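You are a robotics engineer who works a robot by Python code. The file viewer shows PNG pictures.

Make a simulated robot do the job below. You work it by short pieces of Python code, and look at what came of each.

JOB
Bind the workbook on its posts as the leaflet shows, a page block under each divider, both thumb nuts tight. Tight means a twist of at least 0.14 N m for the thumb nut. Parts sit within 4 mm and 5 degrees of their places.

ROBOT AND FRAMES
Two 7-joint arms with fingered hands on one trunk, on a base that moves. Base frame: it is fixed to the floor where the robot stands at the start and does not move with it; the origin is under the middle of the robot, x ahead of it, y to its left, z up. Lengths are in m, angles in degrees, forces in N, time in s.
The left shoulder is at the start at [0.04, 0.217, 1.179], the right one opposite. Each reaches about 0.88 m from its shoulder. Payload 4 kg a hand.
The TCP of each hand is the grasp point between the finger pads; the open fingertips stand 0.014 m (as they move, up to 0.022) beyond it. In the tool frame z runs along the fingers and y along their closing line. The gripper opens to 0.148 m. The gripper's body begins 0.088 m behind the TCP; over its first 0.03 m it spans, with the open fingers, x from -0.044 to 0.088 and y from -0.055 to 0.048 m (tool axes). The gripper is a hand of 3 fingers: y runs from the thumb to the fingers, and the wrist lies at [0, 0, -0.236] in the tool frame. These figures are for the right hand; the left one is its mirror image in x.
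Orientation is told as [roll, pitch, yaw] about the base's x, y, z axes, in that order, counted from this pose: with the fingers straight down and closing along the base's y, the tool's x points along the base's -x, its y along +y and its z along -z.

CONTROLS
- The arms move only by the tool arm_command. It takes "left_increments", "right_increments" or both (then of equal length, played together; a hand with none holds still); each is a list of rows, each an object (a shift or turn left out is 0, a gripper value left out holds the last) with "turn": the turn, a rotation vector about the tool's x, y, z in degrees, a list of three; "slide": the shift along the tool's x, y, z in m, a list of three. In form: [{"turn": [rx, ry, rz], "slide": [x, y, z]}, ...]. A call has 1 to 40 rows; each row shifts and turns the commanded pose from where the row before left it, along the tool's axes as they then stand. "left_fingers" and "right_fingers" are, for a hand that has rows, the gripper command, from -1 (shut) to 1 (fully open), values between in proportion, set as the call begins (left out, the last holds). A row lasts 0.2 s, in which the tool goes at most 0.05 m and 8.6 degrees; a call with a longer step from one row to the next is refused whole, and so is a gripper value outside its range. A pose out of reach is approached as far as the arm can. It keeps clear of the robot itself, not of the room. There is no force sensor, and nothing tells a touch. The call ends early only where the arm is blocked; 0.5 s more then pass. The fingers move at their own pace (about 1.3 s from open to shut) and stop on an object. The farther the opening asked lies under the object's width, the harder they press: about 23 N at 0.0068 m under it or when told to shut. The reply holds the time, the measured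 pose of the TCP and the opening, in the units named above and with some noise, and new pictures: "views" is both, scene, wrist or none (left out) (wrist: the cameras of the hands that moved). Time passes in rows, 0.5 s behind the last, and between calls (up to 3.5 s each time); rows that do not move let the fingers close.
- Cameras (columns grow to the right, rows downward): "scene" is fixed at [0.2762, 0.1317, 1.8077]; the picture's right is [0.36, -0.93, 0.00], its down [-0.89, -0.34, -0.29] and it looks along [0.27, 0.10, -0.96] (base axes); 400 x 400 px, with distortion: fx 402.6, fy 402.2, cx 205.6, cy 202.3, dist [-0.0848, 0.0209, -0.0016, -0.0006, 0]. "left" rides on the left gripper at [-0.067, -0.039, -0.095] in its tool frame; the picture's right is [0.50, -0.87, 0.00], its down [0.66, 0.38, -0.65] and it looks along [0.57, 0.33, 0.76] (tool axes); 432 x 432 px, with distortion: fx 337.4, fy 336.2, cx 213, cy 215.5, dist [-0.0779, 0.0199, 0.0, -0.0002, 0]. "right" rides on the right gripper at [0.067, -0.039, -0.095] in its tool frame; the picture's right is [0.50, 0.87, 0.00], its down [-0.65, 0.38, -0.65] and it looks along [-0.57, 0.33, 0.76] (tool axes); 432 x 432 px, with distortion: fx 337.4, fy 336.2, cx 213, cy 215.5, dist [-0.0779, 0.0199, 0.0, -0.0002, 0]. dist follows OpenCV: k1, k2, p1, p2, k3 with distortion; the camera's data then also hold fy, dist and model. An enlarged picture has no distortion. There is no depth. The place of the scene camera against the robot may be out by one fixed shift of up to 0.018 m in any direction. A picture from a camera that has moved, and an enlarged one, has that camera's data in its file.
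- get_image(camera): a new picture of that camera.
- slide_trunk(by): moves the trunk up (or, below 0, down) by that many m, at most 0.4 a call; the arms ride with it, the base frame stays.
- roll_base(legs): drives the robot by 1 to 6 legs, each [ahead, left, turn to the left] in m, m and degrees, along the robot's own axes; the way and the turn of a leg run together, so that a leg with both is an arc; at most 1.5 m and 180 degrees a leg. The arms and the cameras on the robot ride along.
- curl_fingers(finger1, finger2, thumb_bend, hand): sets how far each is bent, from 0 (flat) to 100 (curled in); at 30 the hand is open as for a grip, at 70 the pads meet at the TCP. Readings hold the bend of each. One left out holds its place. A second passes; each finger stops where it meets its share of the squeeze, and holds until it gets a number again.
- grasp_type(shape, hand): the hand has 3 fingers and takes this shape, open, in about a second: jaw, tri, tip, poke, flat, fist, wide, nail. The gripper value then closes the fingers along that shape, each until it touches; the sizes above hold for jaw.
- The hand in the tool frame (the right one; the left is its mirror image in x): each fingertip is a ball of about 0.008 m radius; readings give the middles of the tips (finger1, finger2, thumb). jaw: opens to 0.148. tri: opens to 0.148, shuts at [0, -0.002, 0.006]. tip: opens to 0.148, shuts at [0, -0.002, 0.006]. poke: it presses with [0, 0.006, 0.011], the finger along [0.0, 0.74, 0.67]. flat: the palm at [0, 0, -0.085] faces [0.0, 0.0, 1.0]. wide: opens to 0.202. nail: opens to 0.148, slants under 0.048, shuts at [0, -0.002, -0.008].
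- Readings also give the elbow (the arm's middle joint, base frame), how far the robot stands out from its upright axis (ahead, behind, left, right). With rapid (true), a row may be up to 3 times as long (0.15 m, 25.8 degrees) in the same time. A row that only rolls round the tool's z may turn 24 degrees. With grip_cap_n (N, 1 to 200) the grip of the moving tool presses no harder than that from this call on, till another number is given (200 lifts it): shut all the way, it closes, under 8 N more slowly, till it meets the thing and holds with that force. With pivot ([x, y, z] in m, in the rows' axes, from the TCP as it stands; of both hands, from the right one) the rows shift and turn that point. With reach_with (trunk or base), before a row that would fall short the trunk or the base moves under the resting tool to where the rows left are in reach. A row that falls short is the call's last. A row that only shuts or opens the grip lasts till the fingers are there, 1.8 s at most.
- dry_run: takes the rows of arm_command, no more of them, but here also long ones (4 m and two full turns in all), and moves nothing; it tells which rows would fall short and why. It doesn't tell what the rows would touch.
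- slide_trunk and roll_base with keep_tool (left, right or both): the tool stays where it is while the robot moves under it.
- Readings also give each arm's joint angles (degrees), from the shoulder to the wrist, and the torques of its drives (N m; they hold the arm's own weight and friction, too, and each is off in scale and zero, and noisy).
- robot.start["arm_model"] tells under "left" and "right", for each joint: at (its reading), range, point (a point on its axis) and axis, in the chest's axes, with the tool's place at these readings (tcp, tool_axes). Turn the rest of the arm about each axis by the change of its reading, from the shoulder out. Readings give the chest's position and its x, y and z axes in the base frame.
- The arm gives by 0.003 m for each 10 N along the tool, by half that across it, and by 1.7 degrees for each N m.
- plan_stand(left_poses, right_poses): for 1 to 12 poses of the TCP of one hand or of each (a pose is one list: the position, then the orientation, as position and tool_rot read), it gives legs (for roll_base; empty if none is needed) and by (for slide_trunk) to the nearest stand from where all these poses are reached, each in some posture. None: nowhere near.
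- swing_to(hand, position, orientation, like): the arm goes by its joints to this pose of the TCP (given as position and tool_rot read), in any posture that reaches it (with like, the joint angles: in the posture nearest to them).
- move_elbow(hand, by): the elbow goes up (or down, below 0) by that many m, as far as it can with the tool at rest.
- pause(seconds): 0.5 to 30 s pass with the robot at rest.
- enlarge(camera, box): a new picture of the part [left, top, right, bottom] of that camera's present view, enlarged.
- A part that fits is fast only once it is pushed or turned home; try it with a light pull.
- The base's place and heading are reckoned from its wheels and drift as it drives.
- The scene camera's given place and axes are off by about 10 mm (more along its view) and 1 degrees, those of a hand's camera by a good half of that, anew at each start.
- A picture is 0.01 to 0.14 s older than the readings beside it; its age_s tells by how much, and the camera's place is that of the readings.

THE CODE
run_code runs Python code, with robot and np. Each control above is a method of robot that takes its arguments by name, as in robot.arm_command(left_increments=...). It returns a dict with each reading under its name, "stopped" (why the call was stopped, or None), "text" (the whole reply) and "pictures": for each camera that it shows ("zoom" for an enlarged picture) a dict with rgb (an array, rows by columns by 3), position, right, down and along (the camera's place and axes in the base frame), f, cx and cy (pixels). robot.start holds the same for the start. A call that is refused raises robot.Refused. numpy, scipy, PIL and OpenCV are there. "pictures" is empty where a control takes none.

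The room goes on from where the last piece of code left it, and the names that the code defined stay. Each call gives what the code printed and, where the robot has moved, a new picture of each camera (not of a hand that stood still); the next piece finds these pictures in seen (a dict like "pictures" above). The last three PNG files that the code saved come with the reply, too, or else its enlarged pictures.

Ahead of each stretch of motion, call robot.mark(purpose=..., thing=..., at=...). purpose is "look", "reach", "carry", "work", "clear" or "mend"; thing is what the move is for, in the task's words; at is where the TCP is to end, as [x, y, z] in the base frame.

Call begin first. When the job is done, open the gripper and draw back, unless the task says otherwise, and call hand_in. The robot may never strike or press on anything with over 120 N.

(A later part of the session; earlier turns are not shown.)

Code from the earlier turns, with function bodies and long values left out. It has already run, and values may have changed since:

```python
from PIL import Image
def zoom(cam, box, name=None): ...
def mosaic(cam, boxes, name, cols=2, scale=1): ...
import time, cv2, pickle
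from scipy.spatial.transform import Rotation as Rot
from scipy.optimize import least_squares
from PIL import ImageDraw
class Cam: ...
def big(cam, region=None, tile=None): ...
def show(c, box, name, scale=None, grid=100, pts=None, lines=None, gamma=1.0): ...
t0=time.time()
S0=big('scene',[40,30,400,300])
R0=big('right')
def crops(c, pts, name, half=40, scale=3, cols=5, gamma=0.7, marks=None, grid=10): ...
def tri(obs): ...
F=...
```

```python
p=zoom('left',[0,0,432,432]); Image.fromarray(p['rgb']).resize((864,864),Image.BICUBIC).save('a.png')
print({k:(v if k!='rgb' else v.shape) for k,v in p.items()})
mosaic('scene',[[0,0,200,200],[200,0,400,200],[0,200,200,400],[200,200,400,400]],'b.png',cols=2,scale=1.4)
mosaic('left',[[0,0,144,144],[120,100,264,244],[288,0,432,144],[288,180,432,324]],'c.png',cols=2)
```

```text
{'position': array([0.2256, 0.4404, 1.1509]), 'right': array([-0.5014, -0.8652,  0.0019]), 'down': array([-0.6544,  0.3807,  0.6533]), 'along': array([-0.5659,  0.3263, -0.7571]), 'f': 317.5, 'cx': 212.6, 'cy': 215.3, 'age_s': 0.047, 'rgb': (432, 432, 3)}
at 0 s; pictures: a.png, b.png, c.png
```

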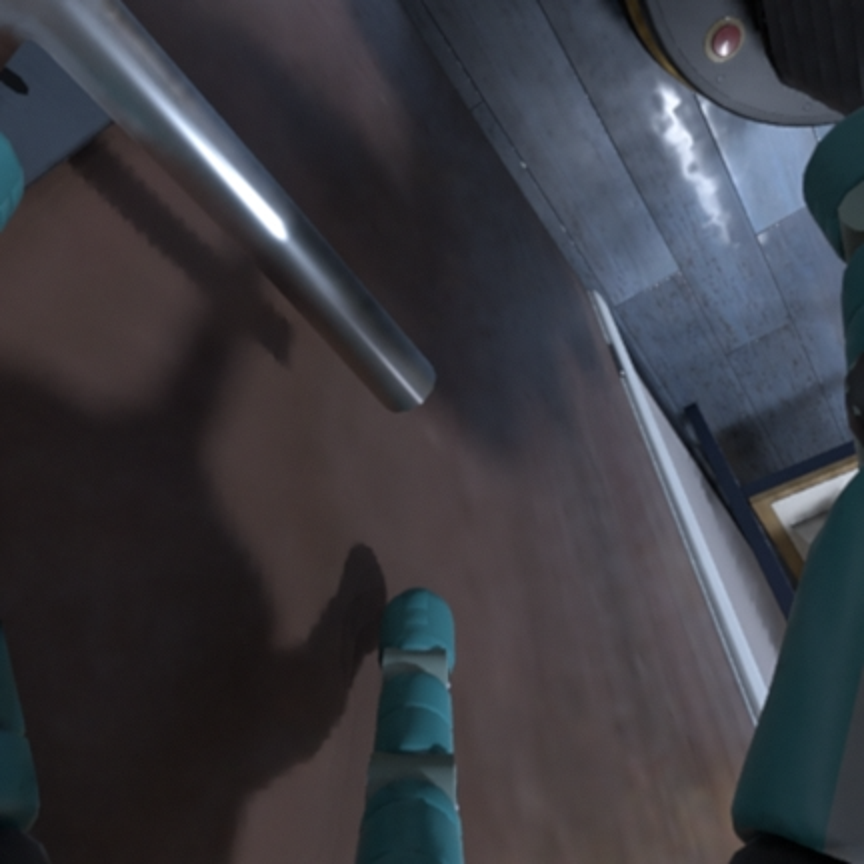

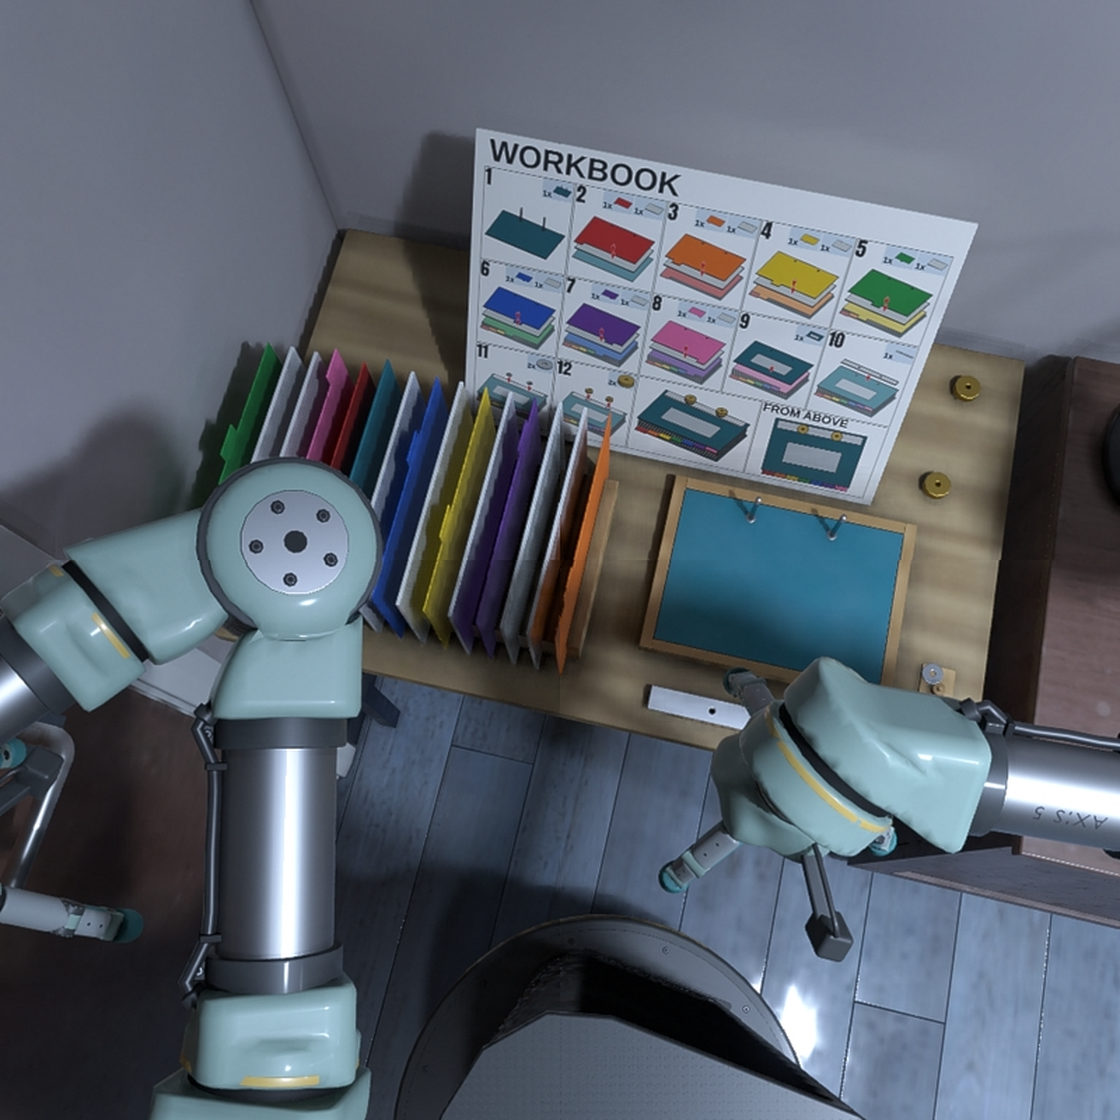

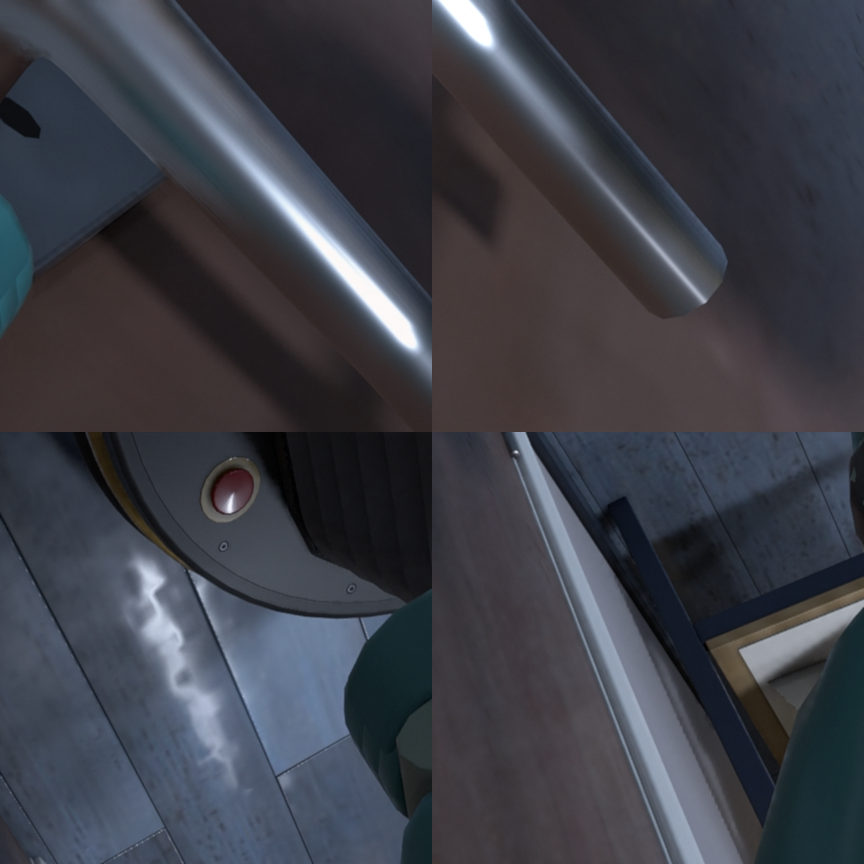

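```python
th=np.radians(9.0); U=np.array([np.cos(th),np.sin(th),0]); V=np.array([-np.sin(th),np.cos(th),0]); Z=np.array([0,0,1.0])
def uv(P): P=np.array(P); return np.array([P@U,P@V,P[2]])
for nm,px in dict(farL=(885,655),farR=(2395,948),nearM=(1400,1735),nearM2=(940,1638),left=(790,900),rightn=(2305,1690)).items():
    P=S0.onz(*px,0.73); print(nm,P,uv(P))
for k,(a,b) in F.items():
    X,res=tri([(S0,a),(R0,b)]); print(k,uv(X))
SL=big('scene',[0,200,130,400])
show(SL,[100,1400,1100,2700],'a.png',scale=0.8)
def zc(p): return Cam(p['position'],np.stack([p['right'],p['down'],p['along']],1),p['f'],p['cx'],p['cy'],p['rgb'])
L0=zc(p)
# SIFT between scene and right on the leaflet
print(robot.dry_run(left_increments=[{'slide':[0,-0.05,-0.02]}]))
```

```text
farL [0.8581 0.6409 0.73  ] [0.9478 0.4988 0.73  ]
farR [ 0.9748 -0.1293  0.73  ] [ 0.9426 -0.2802  0.73  ]
nearM [0.4314 0.1914 0.73  ] [0.4561 0.1216 0.73  ]
nearM2 [0.3975 0.4028 0.73  ] [0.4557 0.3356 0.73  ]
left [0.7125 0.6265 0.73  ] [0.8017 0.5073 0.73  ]
rightn [ 0.5975 -0.1834  0.73  ] [ 0.5615 -0.2746  0.73  ]
postL_base [ 0.6892 -0.0118  0.7527]
postR_base [ 0.6893 -0.0968  0.7498]
postL_tip [ 0.6916 -0.0108  0.8065]
postR_tip [ 0.6921 -0.0962  0.8035]
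cov_farL [0.7081 0.0602 0.754 ]
cov_farR [ 0.7101 -0.1706  0.744 ]
cov_nearL [0.5416 0.0638 0.7592]
strip_holeL [ 0.4835 -0.0059  0.7519]
strip_farL [0.4965 0.0565 0.7521]
strip_nearL [0.473  0.0567 0.7525]
nut1 [ 0.7771 -0.2025  0.7347]
washer1 [ 0.5761 -0.2252  0.7201]
or_far [0.7115 0.144  0.8969]
ye_far [0.7117 0.2603 0.898 ]
bl_far [0.7133 0.3069 0.8969]
cv_far [0.7168 0.3538 0.9062]
pu_far [0.7113 0.2143 0.8977]
p1_far [0.7109 0.1672 0.8972]
p3_near [0.4906 0.2402 0.9041]
or_nearbot [0.4882 0.1455 0.7516]
{'stopped': None, 'text': 'every row is in reach\nleft fingertips at the last pose, as now bent (base frame): [[0.228, 0.469, 1.073], [0.086, 0.469, 1.073], [0.157, 0.346, 1.073]]', 'every row is in reach': '', 'left fingertips at the last pose, as now bent (base frame)': [[0.228, 0.469, 1.073], [0.086, 0.469, 1.073], [0.157, 0.346, 1.073]], 'pictures': {}}
at 0 s; pictures: scene, a.png
```

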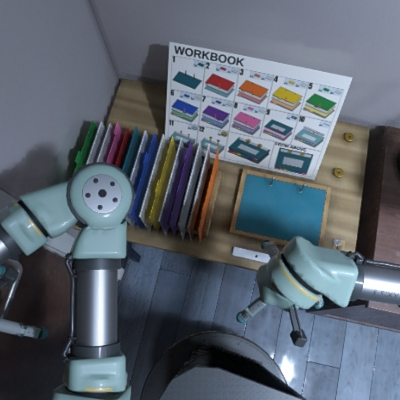

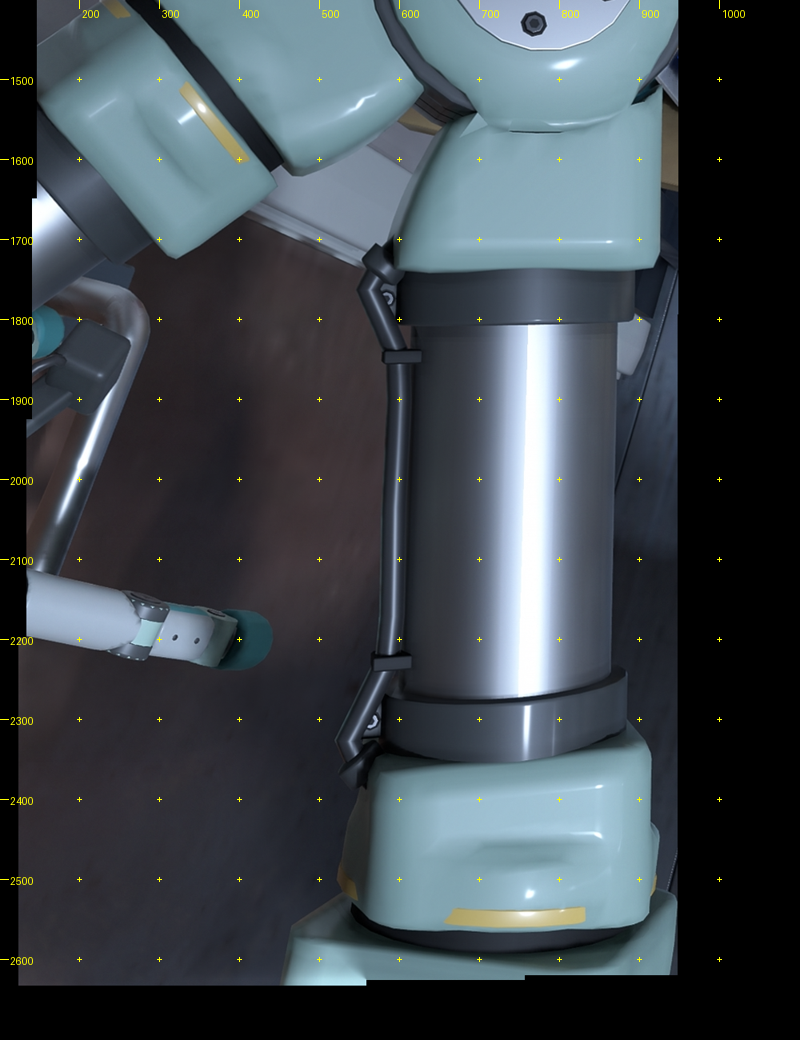

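```python
AM=robot.start['arm_model']
CH_P=np.array(robot.start['chest position']); CH_R=np.array(robot.start['chest axes']).T
def rv(a,deg): return Rot.from_rotvec(np.array(a,float)/np.linalg.norm(a)*np.radians(deg)).as_matrix()
def fk(side,q,chp=None,chR=None,full=False):
    m=AM[side]; R=np.eye(3); t=np.zeros(3); pts=[]; axs=[]
    chp=CH_P if chp is None else chp; chR=CH_R if chR is None else chR
    for i in range(7):
        p=np.array(m['point'][i]); a=np.array(m['axis'][i]); a=a/np.linalg.norm(a)
        pts.append(chp+chR@(R@p+t)); axs.append(chR@R@a)
        Ri=rv(a,q[i]-m['at'][i])
        t=R@(p-Ri@p)+t; R=R@Ri
    P=chp+chR@(R@np.array(m['tcp'])+t); T=chR@R@np.array(m['tool_axes']).T
    return (P,T,np.array(pts),np.array(axs)) if full else (P,T)
R_ZERO=np.diag([-1.0,1,-1])
def rpy2R(rpy): return Rot.from_euler('xyz',rpy,degrees=True).as_matrix()@R_ZERO
def R2rpy(R): return Rot.from_matrix(R@R_ZERO).as_euler('xyz',degrees=True)
for s in ['left','right']:
    P,T,pts,axs=fk(s,robot.start[s+'_joint angles'],full=True)
    print(P,robot.start[s+'_position'],R2rpy(T),pts[3],robot.start[s+'_elbow'])
    print(np.linalg.norm(pts[3]-pts[1]),np.linalg.norm(pts[5]-pts[3]))
def ik(side,P,T,q0,w=1e-3,elbow=None,**kw):
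    rg=np.array(AM[side]['range'])
    def f(q):
        p,t,pts,_=fk(side,q,full=True,**kw)
        e=[(p-P)*100,Rot.from_matrix(t@T.T).as_rotvec()*20,w*(q-q0)]
        if elbow is not None: e.append([(pts[3][2]-elbow)*10])
        return np.concatenate(e)
    r=least_squares(f,np.clip(q0,rg[:,0]+1e-3,rg[:,1]-1e-3),bounds=(rg[:,0],rg[:,1]))
    p,t,pts,_=fk(side,r.x,full=True,**kw)
    return r.x,np.linalg.norm(p-P),np.degrees(np.linalg.norm(Rot.from_matrix(t@T.T).as_rotvec())),pts
def W(u,v,z): return u*U+v*V+z*Z
def frame(y,z):
    z=np.array(z,float)/np.linalg.norm(z); y=np.array(y,float); y=y-(y@z)*z; y/=np.linalg.norm(y); return np.stack([np.cross(y,z),y,z],1)
T_pick=frame(-V,-Z)
def T_place(a): return frame(-Z,U*np.cos(np.radians(a))-Z*np.sin(np.radians(a)))
rng=np.random.default_rng(0)
def sols(side,P,T,n=40,**kw):
    rg=np.array(AM[side]['range']); out=[]
    for k in range(n):
        q0=rng.uniform(rg[:,0],rg[:,1]); q,ep,er,pts=ik(side,P,T,q0,w=1e-5,**kw)
        if ep<1e-3 and er<0.3: out.append((q,uv(pts[3])))
    out.sort(key=lambda a:a[1][2]); return out
for nm,P,T in [('pick1',W(0.60,0.167,0.885),T_pick),('pick14',W(0.60,0.47,0.885),T_pick),('place',W(0.555,-0.054,0.80),T_place(12))]:
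    print(nm)
    for q,e in sols('left',P,T,30): print('  ',np.round(q),e)
# wall from floor lines
for px in [(205,0),(298,145)]:
    print('door floor',uv(L0.onz(*px,0)))
print('scene door floor',uv(S0.onz(935,1760,0)),uv(S0.onz(870,2020,0)))
```

```text
[0.1538 0.4764 1.0581] [0.1591, 0.4803, 1.0583] [-0.0606 -0.212  -0.0311] [0.3836 0.3323 1.2299] [0.3839, 0.3339, 1.2305]
0.36652795867821236 0.2794119516870492
[0.3774 0.0257 1.0194] [0.3825, 0.0279, 1.019] [ 0.088  -0.0965 -0.0189] [ 0.4008 -0.2521  1.2318] [0.3995, -0.2502, 1.2323]
0.36642005598228267 0.279400774969075
pick1
   [ 55.  26. -33.  81. 153. 164.  53.] [0.3833 0.3025 1.0077]
   [ 57. -18.  38.  81.  58. 164. -13.] [0.3654 0.0655 1.0077]
   [  55.   26.  -33.   81.  122. -164.   21.] [0.3833 0.3025 1.0078]
   [  55.   26.  -33.   81.  122. -164.   21.] [0.3833 0.3027 1.0079]
   [  65.   34.  -55.   81. -164.  134.   87.] [0.3919 0.3428 1.0587]
   [  65.   34.  -55.   81. -164.  133.   87.] [0.3919 0.3429 1.0589]
   [  65.   34.  -55.   81.  115. -133.    5.] [0.3921 0.3436 1.0602]
   [  65.   34.  -56.   81.  115. -132.    5.] [0.3923 0.3442 1.0613]
   [  68.   36.  -62.   81. -155.  127.   93.] [0.3943 0.3506 1.0753]
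   [  68.   36.  -62.   81. -155.  127.   93.] [0.3944 0.3509 1.0762]
   [  76.   38.  -77.   81.  116. -114.   -3.] [0.3991 0.361  1.1124]
   [105. -23. 129.  81.  49.  71.  32.] [0.3891 0.034  1.2469]
   [105. -23. 129.  81.  49.  71.  32.] [0.3891 0.034  1.2469]
   [ 105.  -23.  129.   81.  -91.  -72. -109.] [0.3891 0.034  1.2469]
   [ 105.  -23.  129.   81.  -92.  -71. -109.] [0.3893 0.0347 1.248 ]
   [ 111.   27. -143.   81.  -76.   63.  116.] [0.4126 0.3075 1.2731]
   [ 112.  -15.  147.   81. -114.  -57. -105.] [0.3968 0.0751 1.2891]
pick14
   [  57.   24.   32.   59.   53. -159.  -56.] [0.3831 0.3244 1.0216]
   [ 53.  46. -14.  59. 164. 144.  28.] [0.3351 0.4253 1.044 ]
   [ 53.  46. -14.  59. 164. 144.  28.] [0.3351 0.4253 1.044 ]
   [ 71.  13.  67.  59.  75. 128. -11.] [0.4219 0.259  1.0779]
   [ 75.  11.  73.  59.  71. 122.  -9.] [0.4267 0.2526 1.0929]
   [ 80.  10.  84.  59.  66. 112.  -6.] [0.4329 0.2461 1.1195]
   [  83.   61.  -89.   59. -121.  100.   66.] [0.3224 0.4742 1.1526]
   [  85.   60.  -93.   59. -118.   99.   67.] [0.3231 0.4741 1.1583]
   [88. 11. 99. 59. 58. 98. -0.] [0.4371 0.2463 1.1593]
   [88. 11. 99. 59. 58. 98. -0.] [0.4372 0.2463 1.1599]
   [  98.   59. -119.   59.  131.  -87.  -59.] [0.33   0.4678 1.1928]
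   [ 101.   58. -126.   59.  -95.   84.   71.] [0.3326 0.4646 1.2016]
   [102.  16. 127.  59.  35.  75.  15.] [0.4293 0.2772 1.2292]
   [-66. 145. -11.  59. -20.  60.  50.] [0.3866 0.3719 1.2721]
place
   [  7.  -5. -37.  93. 100.  61.  48.] [0.133  0.1477 0.8214]
   [   6.   -6.  -36.   93.  -48.  -59. -100.] [0.1288 0.1436 0.8214]
   [  9.  -2. -42.  93. -44. -66. -95.] [0.1492 0.162  0.8224]
   [   4.   -9.  -32.   93.  -52.  -54. -105.] [0.1147 0.1287 0.8224]
   [ 10.  -1. -43.  93. -43. -67. -94.] [0.153  0.1651 0.8228]
   [ 12.   1. -46.  93. -41. -71. -91.] [0.1647 0.174  0.8247]
   [  1. -15. -23.  93. 100.  44.  44.] [0.0885 0.0945 0.8296]
   [ -1. -19. -19.  93. 100.  39.  43.] [0.0783 0.0776 0.8352]
   [  -2.  -23.  -14.   93.  -63.  -32. -123.] [0.0678 0.0564 0.8439]
   [ -2. -23. -14.  93. 101.  32.  41.] [0.0678 0.0563 0.844 ]
   [ -2. -23. -14.  93. 101.  32.  41.] [0.0677 0.0562 0.844 ]
   [ -2. -23. -14.  93. 101.  32.  41.] [0.0677 0.0562 0.844 ]
   [ 30.  11. -74.  93. -16. -98. -63.] [0.2664 0.2188 0.8669]
   [ 30.  11. -74.  93. -16. -98. -63.] [0.2664 0.2188 0.8669]
   [ 32.  12. -77.  93. 105. 101.  57.] [0.2761 0.2202 0.8732]
   [  33.   12.  -78.   93.  -12. -102.  -59.] [0.2811 0.2207 0.8766]
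   [  33.   12.  -79.   93.  -11. -102.  -58.] [0.2832 0.2208 0.8781]
   [  34.   12.  -80.   93.  -10. -103.  -57.] [0.2862 0.221  0.8802]
   [  34.   12.  -80.   93.  -10. -103.  -57.] [0.2868 0.2211 0.8806]
   [  36.   12.  -83.   93.   -7. -106.  -54.] [0.2966 0.2213 0.8879]
   [ 39.  13. -86.  93. 107. 108.  60.] [0.3069 0.2209 0.8961]
door floor [0.2007 0.5004 0.    ]
door floor [-0.4075  0.5224  0.    ]
scene door floor [0.4748 0.4834 0.    ] [0.2817 0.4799 0.    ]
at 0 s; pictures: none, as the robot has not moved
```

```python
OFF={s:np.array(robot.start[s+'_position'])-fk(s,robot.start[s+'_joint angles'])[0] for s in ['left','right']}
def ik3(side,P,T,j3,sgn,dz=0,n=8):
    rg=np.array(AM[side]['range']); chp=CH_P+np.array([0,0,dz])+OFF[side]
    best=None
    for k in range(n):
        q0=np.array([60,20,j3,80,rng.uniform(-150,150),sgn*100,rng.uniform(-150,150)])
        idx=[0,1,3,4,5,6]
        def f(x):
            q=q0.copy(); q[idx]=x; p,t=fk(side,q,chp=chp)
            return np.concatenate([(p-P)*100,Rot.from_matrix(t@T.T).as_rotvec()*20])
        lo=rg[idx,0].copy(); hi=rg[idx,1].copy()
        if sgn>0: lo[4]=0
        else: hi[4]=0
        r=least_squares(f,q0[idx],bounds=(lo,hi))
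        if r.cost<1e-3:
            q=q0.copy(); q[idx]=r.x
            return q,uv(fk(side,q,chp=chp,full=True)[2][3])
    return None
for dz in [0.0,0.12]:
  for nm,P,T in [('pick1',W(0.60,0.167,0.885),T_pick),('lift1',W(0.58,0.167,1.05),rv(-V,15)@T_pick),('pick13',W(0.60,0.447,0.885),T_pick),('lift13',W(0.58,0.447,1.05),rv(-V,15)@T_pick),('place',W(0.555,-0.054,0.79),T_place(12))]:
    print(dz,nm)
    for j3 in [-70,-40,-10,30]:
        o=[ik3('left',P,T,j3,s,dz,n=4) for s in (1,-1)]
        print('   ',[None if a is None else np.round(a[0]).astype(int).tolist() for a in o],next((np.round(a[1],3) for a in o if a),None))
```

```text
0.0 pick1
    [[72, 38, -70, 83, -146, 120, 100], [72, 38, -70, 83, 116, -120, 1]] [0.402 0.362 1.095]
    [None, [58, 29, -40, 83, 118, -152, 16]] [0.39  0.323 1.021]
    [None, None] None
    [None, None] None
0.0 lift1
    [None, [89, 44, -70, 103, 126, -129, 21]] [0.393 0.399 1.185]
    [None, None] None
    [None, None] None
    [None, None] None
0.0 pick13
    [[72, 60, -70, 65, -135, 110, 67], [72, 60, -70, 65, 116, -110, -42]] [0.322 0.479 1.125]
    [[58, 55, -40, 65, -161, 127, 54], [58, 55, -40, 65, 109, -127, -36]] [0.324 0.462 1.077]
    [[49, 44, -10, 65, 155, 152, 24], [49, 44, -10, 65, 103, -153, -28]] [0.338 0.42  1.027]
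    [None, None] None
0.0 lift13
    [[89, 73, -70, 87, -136, 117, 73], [89, 73, -70, 87, 122, -117, -28]] [0.266 0.525 1.187]
    [None, [69, 68, -40, 87, 124, -134, -20]] [0.282 0.513 1.144]
    [None, None] None
    [[-36, 115, 30, 88, -98, 82, 87], None] [0.248 0.511 1.301]
0.0 place
    [[26, 10, -70, 92, 102, 94, 57], [26, 10, -70, 92, -21, -94, -67]] [0.252 0.215 0.855]
    [[8, -4, -40, 92, 98, 63, 51], [8, -4, -40, 92, -48, -63, -95]] [0.142 0.157 0.821]
    [None, None] None
    [None, None] None
0.12 pick1
    [[61, 34, -70, 74, -146, 104, 103], [61, 34, -70, 74, 99, -104, -12]] [0.387 0.345 1.152]
    [None, [47, 26, -40, 74, 90, -126, -10]] [0.362 0.31  1.088]
    [[40, 11, -10, 74, 137, 147, 47], [40, 11, -10, 74, 75, -147, -15]] [0.34  0.233 1.042]
    [[44, -12, 30, 74, 96, 139, 20], [44, -12, 30, 74, 22, -139, -54]] [0.335 0.104 1.058]
0.12 lift1
    [[74, 45, -70, 105, -151, 116, 116], [74, 45, -70, 105, 106, -116, 13]] [0.381 0.405 1.23 ]
    [None, [55, 36, -40, 105, 114, -150, 25]] [0.373 0.363 1.142]
    [None, None] None
    [None, None] None
0.12 pick13
    [[60, 55, -70, 55, -128, 91, 71], [60, 55, -70, 55, 106, -91, -55]] [0.33  0.455 1.191]
    [[48, 49, -40, 55, -153, 106, 60], [48, 49, -40, 55, 94, -106, -53]] [0.322 0.439 1.148]
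    [None, [42, 39, -10, 55, 78, -122, -54]] [0.325 0.401 1.105]
    [[45, 22, 30, 55, 125, 131, 14], [45, 22, 30, 55, 40, -131, -71]] [0.355 0.318 1.083]
0.12 lift13
    [[72, 75, -70, 90, -129, 94, 86], [72, 75, -70, 90, 107, -94, -38]] [0.253 0.531 1.269]
    [None, [51, 70, -40, 90, 106, -107, -34]] [0.255 0.523 1.226]
    [None, [37, 57, -10, 90, 105, -132, -28]] [0.271 0.488 1.156]
    [[-51, 113, 30, 90, -98, 63, 98], None] [0.267 0.515 1.377]
0.12 place
    [[22, 3, -70, 62, 95, 78, 85], [22, 3, -70, 62, -40, -78, -50]] [0.223 0.175 0.963]
    [[10, -6, -40, 62, 78, 55, 87], [10, -6, -40, 62, -72, -55, -64]] [0.154 0.139 0.947]
    [[3, -20, -10, 62, 49, 32, 101], [3, -20, -10, 62, -114, -32, -62]] [0.107 0.073 0.959]
    [None, None] None
at 0 s; pictures: none, as the robot has not moved
```

```python
def rawcam_ray(p,u,v):
    K=np.array([[p['f'],0,p['cx']],[0,p['fy'],p['cy']],[0,0,1]])
    x=cv2.undistortPoints(np.array([[[u,v]]],float),K,np.array(p['dist']))[0,0]
    d=p['right']*x[0]+p['down']*x[1]+p['along']; return d/np.linalg.norm(d)
ps=robot.start['pictures']['scene']
for nm,px,z in [('cab front-left floor',(304,309),0),('cab front floor r',(399,329),0),('cab top fl',(364,303),0.75),('cab top fl',(364,303),0.8),('cab top bl',(383,128),0.8),('table leg',(140,257),0),('base front',(215,327),0.1)]:
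    d=rawcam_ray(ps,*px); P=ps['position']+d*(z-ps['position'][2])/d[2]; print(nm,P,uv(P))
def ik3b(side,P,T,j3,sgn,shift,n=4):
    return ik3(side,P-shift,T,j3,sgn,0,n)
T14=rv(U,12)@T_pick
print(T14[:,2])
for shift in [W(0.06,-0.14,0.05),W(0.09,-0.18,0.05)]:
  print('shift',shift)
  for nm,P,T in [('pick1',W(0.60,0.167,0.885),T_pick),('lift1',W(0.59,0.167,1.05),T_pick),('pick11',W(0.60,0.40,0.885),T_pick),('lift11',W(0.59,0.40,1.05),T_pick),('pick14',W(0.60,0.47,0.885),T14),('lift14',W(0.59,0.45,1.05),T14),('place',W(0.555,-0.054,0.79),T_place(12))]:
    print(nm)
    for j3 in [-100,-75,-50]:
        o=[ik3b('left',P,T,j3,s,shift) for s in (1,-1)]
        print('   ',[None if a is None else np.round(a[0]).astype(int).tolist() for a in o],next((np.round(a[1]+uv(shift),3) for a in o if a),None))
```

```text
cab front-left floor [ 0.4808 -0.2527  0.    ] [ 0.4354 -0.3248  0.    ]
cab front floor r [ 0.5441 -0.677   0.    ] [ 0.4315 -0.7538  0.    ]
cab top fl [ 0.465  -0.2368  0.75  ] [ 0.4222 -0.3066  0.75  ]
cab top fl [ 0.4561 -0.2193  0.8   ] [ 0.4162 -0.288   0.8   ]
cab top bl [ 0.9428 -0.1486  0.8   ] [ 0.908  -0.2943  0.8   ]
table leg [0.4351 0.5106 0.    ] [0.5096 0.4363 0.    ]
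base front [0.2716 0.0886 0.1   ] [0.2821 0.0451 0.1   ]
[-0.0325  0.2054 -0.9781]
shift [ 0.0812 -0.1289  0.05  ]
pick1
    [[83, 60, -100, 95, -121, 89, 109], [83, 60, -100, 95, 111, -89, -19]] [0.39  0.335 1.198]
    [[66, 59, -75, 95, -134, 103, 101], [66, 59, -75, 95, 110, -103, -15]] [0.379 0.335 1.15 ]
    [[50, 55, -50, 95, -152, 120, 89], [50, 55, -50, 95, 110, -120, -9]] [0.369 0.323 1.097]
lift1
    [[105, 62, -100, 100, -119, 112, 99], [105, 62, -100, 100, 134, -112, -7]] [0.376 0.346 1.273]
    [[87, 62, -75, 100, -135, 128, 91], [87, 62, -75, 100, 137, -128, 3]] [0.382 0.344 1.226]
    [[70, 58, -50, 100, -161, 152, 72], [70, 58, -50, 100, 147, -152, 20]] [0.392 0.329 1.174]
pick11
    [[81, 71, -100, 65, -110, 86, 67], [81, 71, -100, 65, 120, -86, -63]] [0.333 0.379 1.202]
    [[65, 71, -75, 65, -122, 95, 64], [65, 71, -75, 65, 115, -95, -59]] [0.327 0.38  1.175]
    [[51, 68, -50, 65, -136, 105, 58], [51, 68, -50, 65, 110, -105, -56]] [0.323 0.375 1.144]
lift11
    [[105, 75, -100, 71, -128, 118, 55], [105, 75, -100, 71, 132, -118, -46]] [0.312 0.392 1.256]
    [[88, 75, -75, 71, -140, 127, 49], [88, 75, -75, 71, 130, -127, -40]] [0.316 0.391 1.231]
    [[71, 72, -50, 71, -157, 139, 40], [71, 72, -50, 71, 130, -139, -33]] [0.323 0.386 1.204]
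pick14
    [[80, 70, -100, 59, -120, 85, 66], [80, 70, -100, 59, 109, -85, -64]] [0.337 0.377 1.198]
    [[65, 70, -75, 59, -133, 93, 62], [65, 70, -75, 59, 103, -94, -62]] [0.33  0.378 1.172]
    [[51, 68, -50, 59, -148, 103, 55], [51, 68, -50, 59, 96, -103, -61]] [0.326 0.373 1.143]
lift14
    [[105, 75, -100, 71, -140, 118, 53], [105, 75, -100, 71, 120, -118, -47]] [0.312 0.392 1.254]
    [[87, 75, -75, 71, -152, 127, 47], [87, 75, -75, 71, 118, -127, -43]] [0.315 0.391 1.23 ]
    [None, [70, 72, -50, 71, 117, -138, -38]] [0.322 0.386 1.202]
place
    [[34, 31, -100, 104, 97, 114, 72], [34, 31, -100, 104, -8, -114, -32]] [0.344 0.2   0.954]
    [[17, 30, -75, 104, 97, 94, 70], [17, 30, -75, 104, -27, -94, -54]] [0.267 0.209 0.914]
    [[1, 22, -50, 104, 97, 71, 67], [1, 22, -50, 104, -43, -71, -74]] [0.181 0.182 0.882]
shift [ 0.1171 -0.1637  0.05  ]
pick1
    [[82, 67, -100, 100, -122, 88, 107], [82, 67, -100, 100, 110, -88, -22]] [0.384 0.325 1.201]
    [[64, 67, -75, 100, -132, 100, 101], [64, 67, -75, 100, 109, -100, -18]] [0.374 0.326 1.161]
    [[47, 63, -50, 100, -145, 114, 91], [47, 63, -50, 100, 110, -114, -14]] [0.365 0.318 1.115]
lift1
    [[106, 70, -100, 105, -121, 114, 95], [106, 70, -100, 104, 134, -115, -9]] [0.368 0.335 1.265]
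    [[87, 70, -75, 105, -133, 127, 89], [87, 70, -75, 104, 137, -127, -1]] [0.374 0.334 1.227]
    [[69, 66, -50, 105, -152, 146, 75], [69, 66, -50, 105, 145, -146, 12]] [0.382 0.324 1.185]
pick11
    [[81, 76, -100, 64, -108, 85, 62], [81, 76, -100, 64, 121, -85, -69]] [0.337 0.354 1.204]
    [[63, 76, -75, 64, -119, 92, 59], [63, 76, -75, 64, 116, -92, -66]] [0.331 0.355 1.182]
    [[47, 73, -50, 64, -130, 101, 55], [47, 73, -50, 64, 112, -101, -63]] [0.327 0.353 1.156]
lift11
    [[107, 80, -100, 70, -130, 120, 48], [107, 80, -100, 70, 131, -120, -50]] [0.315 0.365 1.251]
    [[88, 80, -75, 70, -140, 127, 44], [88, 80, -75, 70, 130, -127, -46]] [0.318 0.365 1.232]
    [None, [69, 78, -50, 70, 130, -136, -41]] [0.324 0.362 1.211]
pick14
    [[79, 75, -100, 58, -118, 83, 62], [79, 75, -100, 58, 110, -83, -71]] [0.343 0.351 1.2  ]
    [[63, 75, -75, 58, -129, 90, 58], [63, 75, -75, 58, 104, -90, -69]] [0.337 0.352 1.178]
    [None, [48, 72, -50, 58, 98, -98, -68]] [0.333 0.349 1.153]
lift14
    [[106, 80, -100, 70, -141, 118, 48], [106, 80, -100, 70, 118, -118, -53]] [0.315 0.365 1.249]
    [[87, 80, -75, 70, -151, 125, 43], [87, 80, -75, 70, 117, -125, -50]] [0.317 0.365 1.231]
    [[68, 78, -50, 70, -162, 133, 36], [68, 78, -50, 70, 116, -133, -46]] [0.323 0.362 1.21 ]
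place
    [[30, 37, -100, 109, 92, 115, 73], [30, 37, -100, 109, -12, -115, -31]] [0.35  0.198 0.957]
    [[13, 36, -75, 109, 93, 95, 72], [13, 36, -75, 109, -30, -95, -51]] [0.273 0.207 0.925]
    [[-4, 29, -50, 109, 95, 72, 70], [-4, 29, -50, 109, -45, -72, -70]] [0.189 0.183 0.896]
at 0 s; pictures: none, as the robot has not moved
```

```python
SH=W(0.06,-0.14,0.07)
chp=CH_P+SH+OFF['left']
q0=np.array(robot.start['left_joint angles'])
for j3 in [-90,-75,-60]:
    q1,e=ik3b('left',W(0.60,0.167,0.98),T_pick,j3,-1,SH); print(np.round(q1),e)
q1,e=ik3b('left',W(0.60,0.167,0.98),T_pick,-80,-1,SH)
def jpath(side,qa,qb,chp,n=9,pr=True):
    Pa=fk(side,qa,chp=chp)[0]; Pb=fk(side,qb,chp=chp)[0]; mx=0
    for s in np.linspace(0,1,n):
        P,T,pts,_=fk(side,qa+(qb-qa)*s,chp=chp,full=True)
        d=Pb-Pa; t=np.clip((P-Pa)@d/(d@d),0,1); dev=np.linalg.norm(P-Pa-t*d); mx=max(mx,dev)
        if pr: print(round(s,2),'tcp',np.round(uv(P),2),'z',np.round(uv(T[:,2]),2),'wrist',np.round(uv(pts[5]),2),'elb',np.round(uv(pts[3]),2),round(dev,2))
    return mx
jpath('left',q0,q1,chp)
# right hand view pose
def Tdown(yaw): return rpy2R([0,0,yaw])
q0r=np.array(robot.start['right_joint angles'])
for yaw in [30,45]:
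    q,ep,er,pts=ik('right',W(0.56,-0.29,0.95),Tdown(yaw),q0r,chp=CH_P+SH+OFF['right']); print(np.round(q),ep,er,uv(pts[3]))
```

```text
[  86.   62.  -90.   98.  120. -105.  -12.] [0.3233 0.4825 1.1636]
[  75.   61.  -75.   98.  121. -114.   -8.] [0.3216 0.481  1.1347]
[  65.   59.  -60.   98.  122. -124.   -3.] [0.3207 0.4751 1.104 ]
Traceback (most recent call last):
  File "code13", line 7, in <module>
    q1,e=ik3b('left',W(0.60,0.167,0.98),T_pick,-80,-1,SH)
    ^^^^
TypeError: cannot unpack non-iterable NoneType object
at 0 s; pictures: none, as the robot has not moved
```

```python
q1,ep,er,_=ik('left',W(0.60,0.167,0.98),T_pick,np.array([79,61,-80,98,121,-111,-9.]),chp=chp); print(q1,ep,er)
def jpath(side,qa,qb,chp,n=9,pr=True):
    Pa=fk(side,qa,chp=chp)[0]; Pb=fk(side,qb,chp=chp)[0]; mx=0
    for s in np.linspace(0,1,n):
        P,T,pts,_=fk(side,qa+(qb-qa)*s,chp=chp,full=True)
        d=Pb-Pa; t=np.clip((P-Pa)@d/(d@d),0,1); dev=np.linalg.norm(P-Pa-t*d); mx=max(mx,dev)
        if pr: print(round(s,2),'tcp',np.round(uv(P),2),'z',np.round(uv(T[:,2]),2),'wrist',np.round(uv(pts[5]),2),'elb',np.round(uv(pts[3]),2),round(dev,2))
    return mx
jpath('left',q0,q1,chp)
def Tdown(yaw): return rpy2R([0,0,yaw])
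q0r=np.array(robot.start['right_joint angles'])
for yaw in [30,45]:
    q,ep,er,pts=ik('right',W(0.56,-0.29,0.95),Tdown(yaw),q0r,chp=CH_P+SH+OFF['right']); print(np.round(q),ep,er,uv(pts[3]))
```

```text
[  78.7112   61.4837  -79.9231   97.8756  120.5942 -110.7121   -9.2248] 1.886991718524763e-08 9.971171422926826e-06
0.0 tcp [0.29 0.31 1.13] z [ 0. -0. -1.] wrist [0.29 0.31 1.36] elb [0.5  0.13 1.3 ] 0.0
0.12 tcp [0.18 0.39 1.24] z [-0.45  0.4  -0.8 ] wrist [0.29 0.3  1.43] elb [0.49 0.16 1.29] 0.18
0.25 tcp [0.12 0.4  1.44] z [-0.79  0.58 -0.2 ] wrist [0.31 0.26 1.49] elb [0.48 0.19 1.29] 0.37
0.38 tcp [0.16 0.29 1.65] z [-0.79  0.33  0.52] wrist [0.34 0.21 1.52] elb [0.47 0.22 1.28] 0.54
0.5 tcp [0.31 0.11 1.74] z [-0.38 -0.24  0.89] wrist [0.4  0.16 1.53] elb [0.46 0.24 1.27] 0.64
0.62 tcp [ 0.51 -0.05  1.65] z [ 0.19 -0.73  0.65] wrist [0.47 0.13 1.49] elb [0.45 0.27 1.25] 0.66
0.75 tcp [ 0.66 -0.09  1.41] z [ 0.54 -0.84 -0.04] wrist [0.53 0.11 1.42] elb [0.43 0.29 1.24] 0.51
0.88 tcp [0.69 0.   1.15] z [ 0.45 -0.52 -0.73] wrist [0.58 0.12 1.33] elb [0.41 0.32 1.23] 0.26
1.0 tcp [0.6  0.17 0.98] z [-0.  0. -1.] wrist [0.6  0.17 1.22] elb [0.38 0.34 1.21] 0.0
[  88.   21.  -99.   91. -121.   96.  101.] 1.5290535680194267e-06 0.0007126960006695173 [ 0.4021 -0.5156  1.2333]
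[  89.   21. -101.   91. -119.   95.   87.] 1.8383419828269653e-06 0.0009096278648930495 [ 0.4026 -0.5149  1.2385]
at 0 s; pictures: none, as the robot has not moved
```

```python
def clear_pen(P,T,pts):
    # crude obstacles in table axes: wall v>0.42 (handle), rack/leaflet, trunk
    pen=0
    chk=[P,P-0.1*T[:,2],pts[5],pts[3],(pts[3]+pts[5])/2]
    for X in chk:
        u,v,z=uv(X)
        pen+=max(0,v-0.38)
        if u>0.40: pen+=max(0,min(0.98-z,u-0.40))
        if u>0.68: pen+=max(0,min(1.12-z,u-0.68))
        pen+=max(0,u-0.8)
        r=np.hypot(u-0.06,v+0.14)
        if X is not pts[3]: pen+=max(0,0.25-r)
    return pen
def legcost(qa,qb,n=9):
    L=0;A=0;pen=0;prev=None
    Pa=fk('left',qa,chp=chp)[0]; Pb=fk('left',qb,chp=chp)[0]; d=Pb-Pa
    for s in np.linspace(0,1,n):
        P,T,pts,_=fk('left',qa+(qb-qa)*s,chp=chp,full=True)
        t=np.clip((P-Pa)@d/(d@d),0,1); dev=np.linalg.norm(P-Pa-t*d)
        pen+=max(0,dev-0.15)+clear_pen(P,T,pts)+max(0,min(Pa[2],Pb[2])-0.03-P[2])
        if prev: L+=np.linalg.norm(P-prev[0]); A+=np.linalg.norm(Rot.from_matrix(T@prev[1].T).as_rotvec())
        prev=(P,T)
    return L+0.1*A+0.002*np.abs(qb-qa).max()+20*pen
from scipy.optimize import minimize
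rg=np.array(AM['left']['range'])
best=[]
t0=time.time()
for init in [[20,20,0,100,70,0,30],[40,30,-30,90,90,-40,10],[30,0,30,110,40,40,40]]:
    r=minimize(lambda q:legcost(q0,q)+legcost(q,q1),np.array(init,float),method='Nelder-Mead',bounds=[(a+8,b-8) for a,b in rg],options=dict(maxfev=500,initial_simplex=np.array(init,float)+np.vstack([np.zeros(7),15*np.eye(7)])))
    print(np.round(r.x),r.fun,time.time()-t0); best.append((r.fun,r.x))
qm=min(best,key=lambda a:a[0])[1]
jpath('left',q0,qm,chp); jpath('left',qm,q1,chp)
```

```text
[ 27. -15. -38.  84.  41.  91.  55.] 9.888908328550338 3.4201695919036865
[-15.   3.  17. 136. 102. -50. -24.] 15.003870359421684 6.780308723449707
[-58.  48.  43. 135. -35. 122. -77.] 6.451019226729725 10.25835108757019
0.0 tcp [0.29 0.31 1.13] z [ 0. -0. -1.] wrist [0.29 0.31 1.36] elb [0.5  0.13 1.3 ] 0.0
0.12 tcp [0.22 0.31 1.12] z [-0.4  -0.02 -0.92] wrist [0.31 0.31 1.33] elb [0.49 0.16 1.19] 0.07
0.25 tcp [0.15 0.3  1.14] z [-0.72 -0.07 -0.69] wrist [0.32 0.31 1.31] elb [0.45 0.19 1.09] 0.11
0.38 tcp [0.11 0.28 1.18] z [-0.91 -0.14 -0.38] wrist [0.33 0.31 1.27] elb [0.38 0.22 1.01] 0.13
0.5 tcp [0.1  0.25 1.23] z [-0.97 -0.23 -0.05] wrist [0.33 0.31 1.24] elb [0.29 0.26 0.97] 0.12
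0.62 tcp [0.12 0.23 1.26] z [-0.91 -0.35  0.24] wrist [0.33 0.31 1.21] elb [0.19 0.29 0.96] 0.1
0.75 tcp [0.14 0.2  1.27] z [-0.76 -0.47  0.45] wrist [0.32 0.31 1.17] elb [0.11 0.33 0.99] 0.07
0.88 tcp [0.17 0.17 1.26] z [-0.59 -0.58  0.56] wrist [0.3  0.3  1.13] elb [0.05 0.36 1.04] 0.04
1.0 tcp [0.17 0.14 1.24] z [-0.43 -0.68  0.6 ] wrist [0.27 0.3  1.1 ] elb [0.   0.38 1.11] 0.0
0.0 tcp [0.17 0.14 1.24] z [-0.43 -0.68  0.6 ] wrist [0.27 0.3  1.1 ] elb [0.   0.38 1.11] 0.0
0.12 tcp [0.29 0.12 1.24] z [-0.14 -0.66  0.74] wrist [0.32 0.28 1.07] elb [0.06 0.37 1.06] 0.07
0.25 tcp [0.42 0.11 1.24] z [ 0.2  -0.6   0.77] wrist [0.38 0.25 1.05] elb [0.12 0.37 1.03] 0.14
0.38 tcp [0.55 0.07 1.2 ] z [ 0.52 -0.59  0.61] wrist [0.43 0.21 1.06] elb [0.19 0.36 1.03] 0.19
0.5 tcp [0.64 0.03 1.14] z [ 0.71 -0.65  0.26] wrist [0.48 0.18 1.07] elb [0.25 0.35 1.04] 0.21
0.62 tcp [ 0.68 -0.    1.05] z [ 0.7  -0.68 -0.19] wrist [0.52 0.16 1.1 ] elb [0.31 0.34 1.07] 0.2
0.75 tcp [0.67 0.01 0.98] z [ 0.53 -0.58 -0.62] wrist [0.55 0.15 1.13] elb [0.35 0.34 1.11] 0.17
0.88 tcp [0.64 0.08 0.96] z [ 0.26 -0.32 -0.91] wrist [0.58 0.15 1.17] elb [0.37 0.34 1.16] 0.1
1.0 tcp [0.6  0.17 0.98] z [-0.  0. -1.] wrist [0.6  0.17 1.22] elb [0.38 0.34 1.21] 0.0
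at 0 s; pictures: none, as the robot has not moved
```

```python
def fkv(side,Q,chp):
    m=AM[side]; n=len(Q); R=np.tile(np.eye(3),(n,1,1)); t=np.zeros((n,3)); pts=[]
    for i in range(7):
        p=np.array(m['point'][i]); a=np.array(m['axis'][i]); a=a/np.linalg.norm(a)
        pts.append(chp+(R@p+t)@CH_R.T)
        K=np.array([[0,-a[2],a[1]],[a[2],0,-a[0]],[-a[1],a[0],0]]); an=np.radians(Q[:,i]-m['at'][i])[:,None,None]
        Ri=np.eye(3)+np.sin(an)*K+(1-np.cos(an))*(K@K)
        t=np.einsum('nij,nj->ni',R,p-Ri@p)+t; R=R@Ri
    return chp+(R@np.array(m['tcp'])+t)@CH_R.T, CH_R@R@np.array(m['tool_axes']).T, np.stack(pts,1)
UVZ=np.stack([U,V,Z],1)
def pathcost(qs,n=11,ret=False):
    tot=0; pen=0
    for qa,qb in zip(qs[:-1],qs[1:]):
        Q=qa+(qb-qa)*np.linspace(0,1,n)[:,None]
        P,T,pts=fkv('left',Q,chp); d=P[-1]-P[0]
        t=np.clip((P-P[0])@d/(d@d),0,1); dev=np.linalg.norm(P-P[0]-t[:,None]*d,axis=1)
        pen+=np.maximum(0,dev-0.17).sum()+np.maximum(0,min(P[0,2],P[-1,2])-0.03-P[:,2]).sum()
        for k,X in enumerate([P,P-0.1*T[:,:,2],pts[:,5],(pts[:,3]+pts[:,5])/2,pts[:,3]]):
            u,v,z=(X@UVZ).T
            pen+=np.maximum(0,v-0.37).sum()+np.maximum(0,np.minimum(0.975-z,u-0.38)).sum()+np.maximum(0,np.minimum(1.12-z,u-0.70)).sum()+np.maximum(0,u-0.8).sum()
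            pen+=np.maximum(0,(0.27 if k<3 else 0.22)-np.hypot(u-0.06,v+0.14)).sum()+np.maximum(0,-0.08-v).sum()
        A=np.arccos(np.clip((np.einsum('nij,nij->n',T[1:],T[:-1])-1)/2,-1,1)).sum()
        tot+=np.linalg.norm(np.diff(P,axis=0),axis=1).sum()+0.08*A+0.002*np.abs(qb-qa).max()
    return (tot,pen) if ret else tot+10*pen
from scipy.optimize import differential_evolution
t0=time.time()
bd=[(-30,120),(-15,80),(-120,80),(20,138),(-100,155),(-70,70),(-160,160)]
r=differential_evolution(lambda q:pathcost([q0,q,q1]),bd,maxiter=60,popsize=12,seed=1,tol=1e-3,polish=False)
print(np.round(r.x),pathcost([q0,r.x,q1],ret=True),time.time()-t0)
qm=r.x
jpath('left',q0,qm,chp); jpath('left',qm,q1,chp)
```

```text
[101. -15.  74.  47. -65.  70.  19.] (np.float64(3.1931807757971606), np.float64(0.10647697724165889)) 4.824093580245972
0.0 tcp [0.29 0.31 1.13] z [ 0. -0. -1.] wrist [0.29 0.31 1.36] elb [0.5  0.13 1.3 ] 0.0
0.12 tcp [0.28 0.3  1.16] z [-0.3  -0.11 -0.95] wrist [0.35 0.33 1.38] elb [0.5  0.11 1.3 ] 0.03
0.25 tcp [0.27 0.32 1.21] z [-0.61 -0.08 -0.79] wrist [0.41 0.34 1.39] elb [0.5  0.09 1.31] 0.07
0.38 tcp [0.29 0.35 1.27] z [-0.83  0.09 -0.55] wrist [0.48 0.32 1.4 ] elb [0.5  0.06 1.31] 0.12
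0.5 tcp [0.33 0.37 1.35] z [-0.91  0.32 -0.26] wrist [0.55 0.3  1.41] elb [0.5  0.04 1.31] 0.16
0.62 tcp [0.41 0.38 1.43] z [-0.84  0.55  0.06] wrist [0.61 0.25 1.42] elb [0.5  0.02 1.32] 0.18
0.75 tcp [0.52 0.35 1.51] z [-0.62  0.7   0.36] wrist [0.67 0.19 1.42] elb [ 0.49 -0.01  1.32] 0.16
0.88 tcp [0.63 0.28 1.57] z [-0.31  0.72  0.62] wrist [0.71 0.11 1.42] elb [ 0.48 -0.03  1.32] 0.1
1.0 tcp [0.73 0.17 1.61] z [0.01 0.6  0.8 ] wrist [0.73 0.03 1.42] elb [ 0.48 -0.05  1.32] 0.0
0.0 tcp [0.73 0.17 1.61] z [0.01 0.6  0.8 ] wrist [0.73 0.03 1.42] elb [ 0.48 -0.05  1.32] 0.0
0.12 tcp [0.71 0.26 1.65] z [0.04 0.59 0.81] wrist [0.7  0.12 1.46] elb [0.49 0.   1.32] 0.11
0.25 tcp [0.69 0.3  1.7 ] z [0.13 0.51 0.85] wrist [0.66 0.18 1.5 ] elb [0.5  0.06 1.3 ] 0.17
0.38 tcp [0.7  0.26 1.74] z [0.31 0.3  0.9 ] wrist [0.63 0.19 1.53] elb [0.5  0.11 1.29] 0.17
0.5 tcp [0.74 0.17 1.72] z [ 0.58 -0.02  0.81] wrist [0.61 0.17 1.53] elb [0.49 0.16 1.28] 0.12
0.62 tcp [0.8  0.07 1.61] z [ 0.83 -0.32  0.45] wrist [0.61 0.15 1.5 ] elb [0.48 0.21 1.26] 0.12
0.75 tcp [0.83 0.03 1.39] z [ 0.88 -0.44 -0.16] wrist [0.62 0.13 1.43] elb [0.46 0.25 1.24] 0.2
0.88 tcp [0.76 0.07 1.15] z [ 0.59 -0.29 -0.76] wrist [0.62 0.13 1.33] elb [0.42 0.3  1.23] 0.16
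1.0 tcp [0.6  0.17 0.98] z [-0.  0. -1.] wrist [0.6  0.17 1.22] elb [0.38 0.34 1.21] 0.0
at 0 s; pictures: none, as the robot has not moved
```

```python
def ikfix(side,P,T,j3,seed,chp):
    rg=np.array(AM[side]['range']); idx=[0,1,3,4,5,6]; q0=np.array(seed,float); q0[2]=j3
    def f(x):
        q=q0.copy(); q[idx]=x; p,t=fk(side,q,chp=chp)
        return np.concatenate([(p-P)*100,Rot.from_matrix(t@T.T).as_rotvec()*20])
    r=least_squares(f,q0[idx]); q=q0.copy(); q[idx]=r.x
    ok=r.cost<1e-3 and np.all(q>=rg[:,0]) and np.all(q<=rg[:,1])
    return q,ok,uv(fk(side,q,chp=chp,full=True)[2][3])
for sh in [W(0.04,-0.15,0.14)]:
  c=CH_P+sh+OFF['left']; print('shift',uv(sh))
  for nm,P,T in [('pick1',W(0.60,0.167,0.885),T_pick),('lift1',W(0.60,0.167,1.05),T_pick),('lift1b',W(0.59,0.167,1.07),rv(-V,20)@T_pick),('pick11',W(0.60,0.40,0.885),T_pick),('lift11',W(0.59,0.40,1.05),T_pick),('pick14',W(0.60,0.47,0.885),T14),('lift14',W(0.59,0.45,1.05),T14),('place',W(0.555,-0.054,0.79),T_place(12)),('preplace',W(0.555,-0.054,0.84),T_place(5))]:
    print(nm)
    for j3 in ([0,30,60,80] if 'place' not in nm else [-60,-30,0,20]):
        q,ok,e=ikfix('left',P,T,j3,[60,15,0,80,90,120 if 'place' not in nm else 55,20 if 'place' not in nm else 80],c)
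        print('   ',np.round(q).astype(int),ok,np.round(e,2))
```

```text
shift [ 0.04 -0.15  0.14]
pick1
    [ 30  24   0  81  81 215 -27] False [0.33 0.18 1.04]
    [ 35   4  30  81  46 210 -53] False [0.35 0.06 1.04]
    [ 49 -10  60  81  90 125  -1] True [ 0.4  -0.02  1.09]
    [ 61 -14  80  81  85 106   0] True [ 0.42 -0.05  1.15]
lift1
    [ 35  38   0  98 137 180  19] False [0.34 0.25 1.1 ]
    [ 48  -5  30  94  47 180 -39] False [0.4  0.   1.09]
    [ 66 -12  60  92  53 150 -31] True [ 0.45 -0.04  1.19]
    [ 79 -17  80  92  59 120 -16] True [ 0.46 -0.07  1.26]
lift1b
    [ 32  39   0 115 132 180  25] False [0.33 0.26 1.09]
    [ 40  -4  30 116  64 180 -36] False [0.37 0.01 1.06]
    [ 62 -16  60 114  69 148 -38] True [ 0.43 -0.07  1.17]
    [ 78 -22  80 114  78 119 -29] True [ 0.44 -0.1   1.25]
pick11
    [ 40  44   0  43  69 248 -75] False [0.35 0.28 1.14]
    [ 43  34  30  43 141 118  15] True [0.37 0.24 1.12]
    [ 53  26  60  43 110 112   4] True [0.41 0.2  1.14]
    [ 61  23  80  43  92 102   2] True [0.43 0.18 1.16]
lift11
    [ 46  52   0  63 106 202 -36] False [0.34 0.32 1.18]
    [ 54  36  30  59  83 180 -40] False [0.4  0.24 1.17]
    [ 67  23  60  63  72 144 -30] True [0.45 0.17 1.2 ]
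    [ 79  18  80  63  65 120 -21] True [0.47 0.15 1.26]
pick14
    [ 45  45   0  32  49 262 -86] False [0.36 0.28 1.16]
    [ 48  37  30  32 139  99  23] True [0.38 0.25 1.15]
    [ 55  31  60  32 110  93  16] True [0.4  0.23 1.16]
    [61 29 80 32 92 85 14] True [0.42 0.22 1.17]
lift14
    [ 45  52   0  62  84 214 -51] False [0.34 0.32 1.18]
    [ 51  36  30  62 102 151 -16] True [0.39 0.25 1.16]
    [ 66  23  60  62  81 124 -17] True [0.45 0.18 1.2 ]
    [ 78  19  80  62  70 103 -12] True [0.47 0.15 1.26]
place
    [  8  21 -60  80  91  70  91] True [0.2  0.16 0.97]
    [ -5   9 -30  80  80  43  93] True [0.12 0.1  0.95]
    [-10 -10   0  80 229 -15 -49] False [ 0.08 -0.    0.96]
    [ -7 -23  20  80 135 -16  30] False [ 0.08 -0.07  0.98]
preplace
    [  8  23 -60  87  84  75  88] True [0.2  0.17 0.98]
    [ -6  10 -30  87  75  45  94] True [0.11 0.11 0.96]
    [-12 -11   0  87 217 -16 -38] False [ 0.06 -0.    0.96]
    [  -9  -25   20   87  304   20 -157] False [ 0.07 -0.08  0.98]
at 0 s; pictures: none, as the robot has not moved
```

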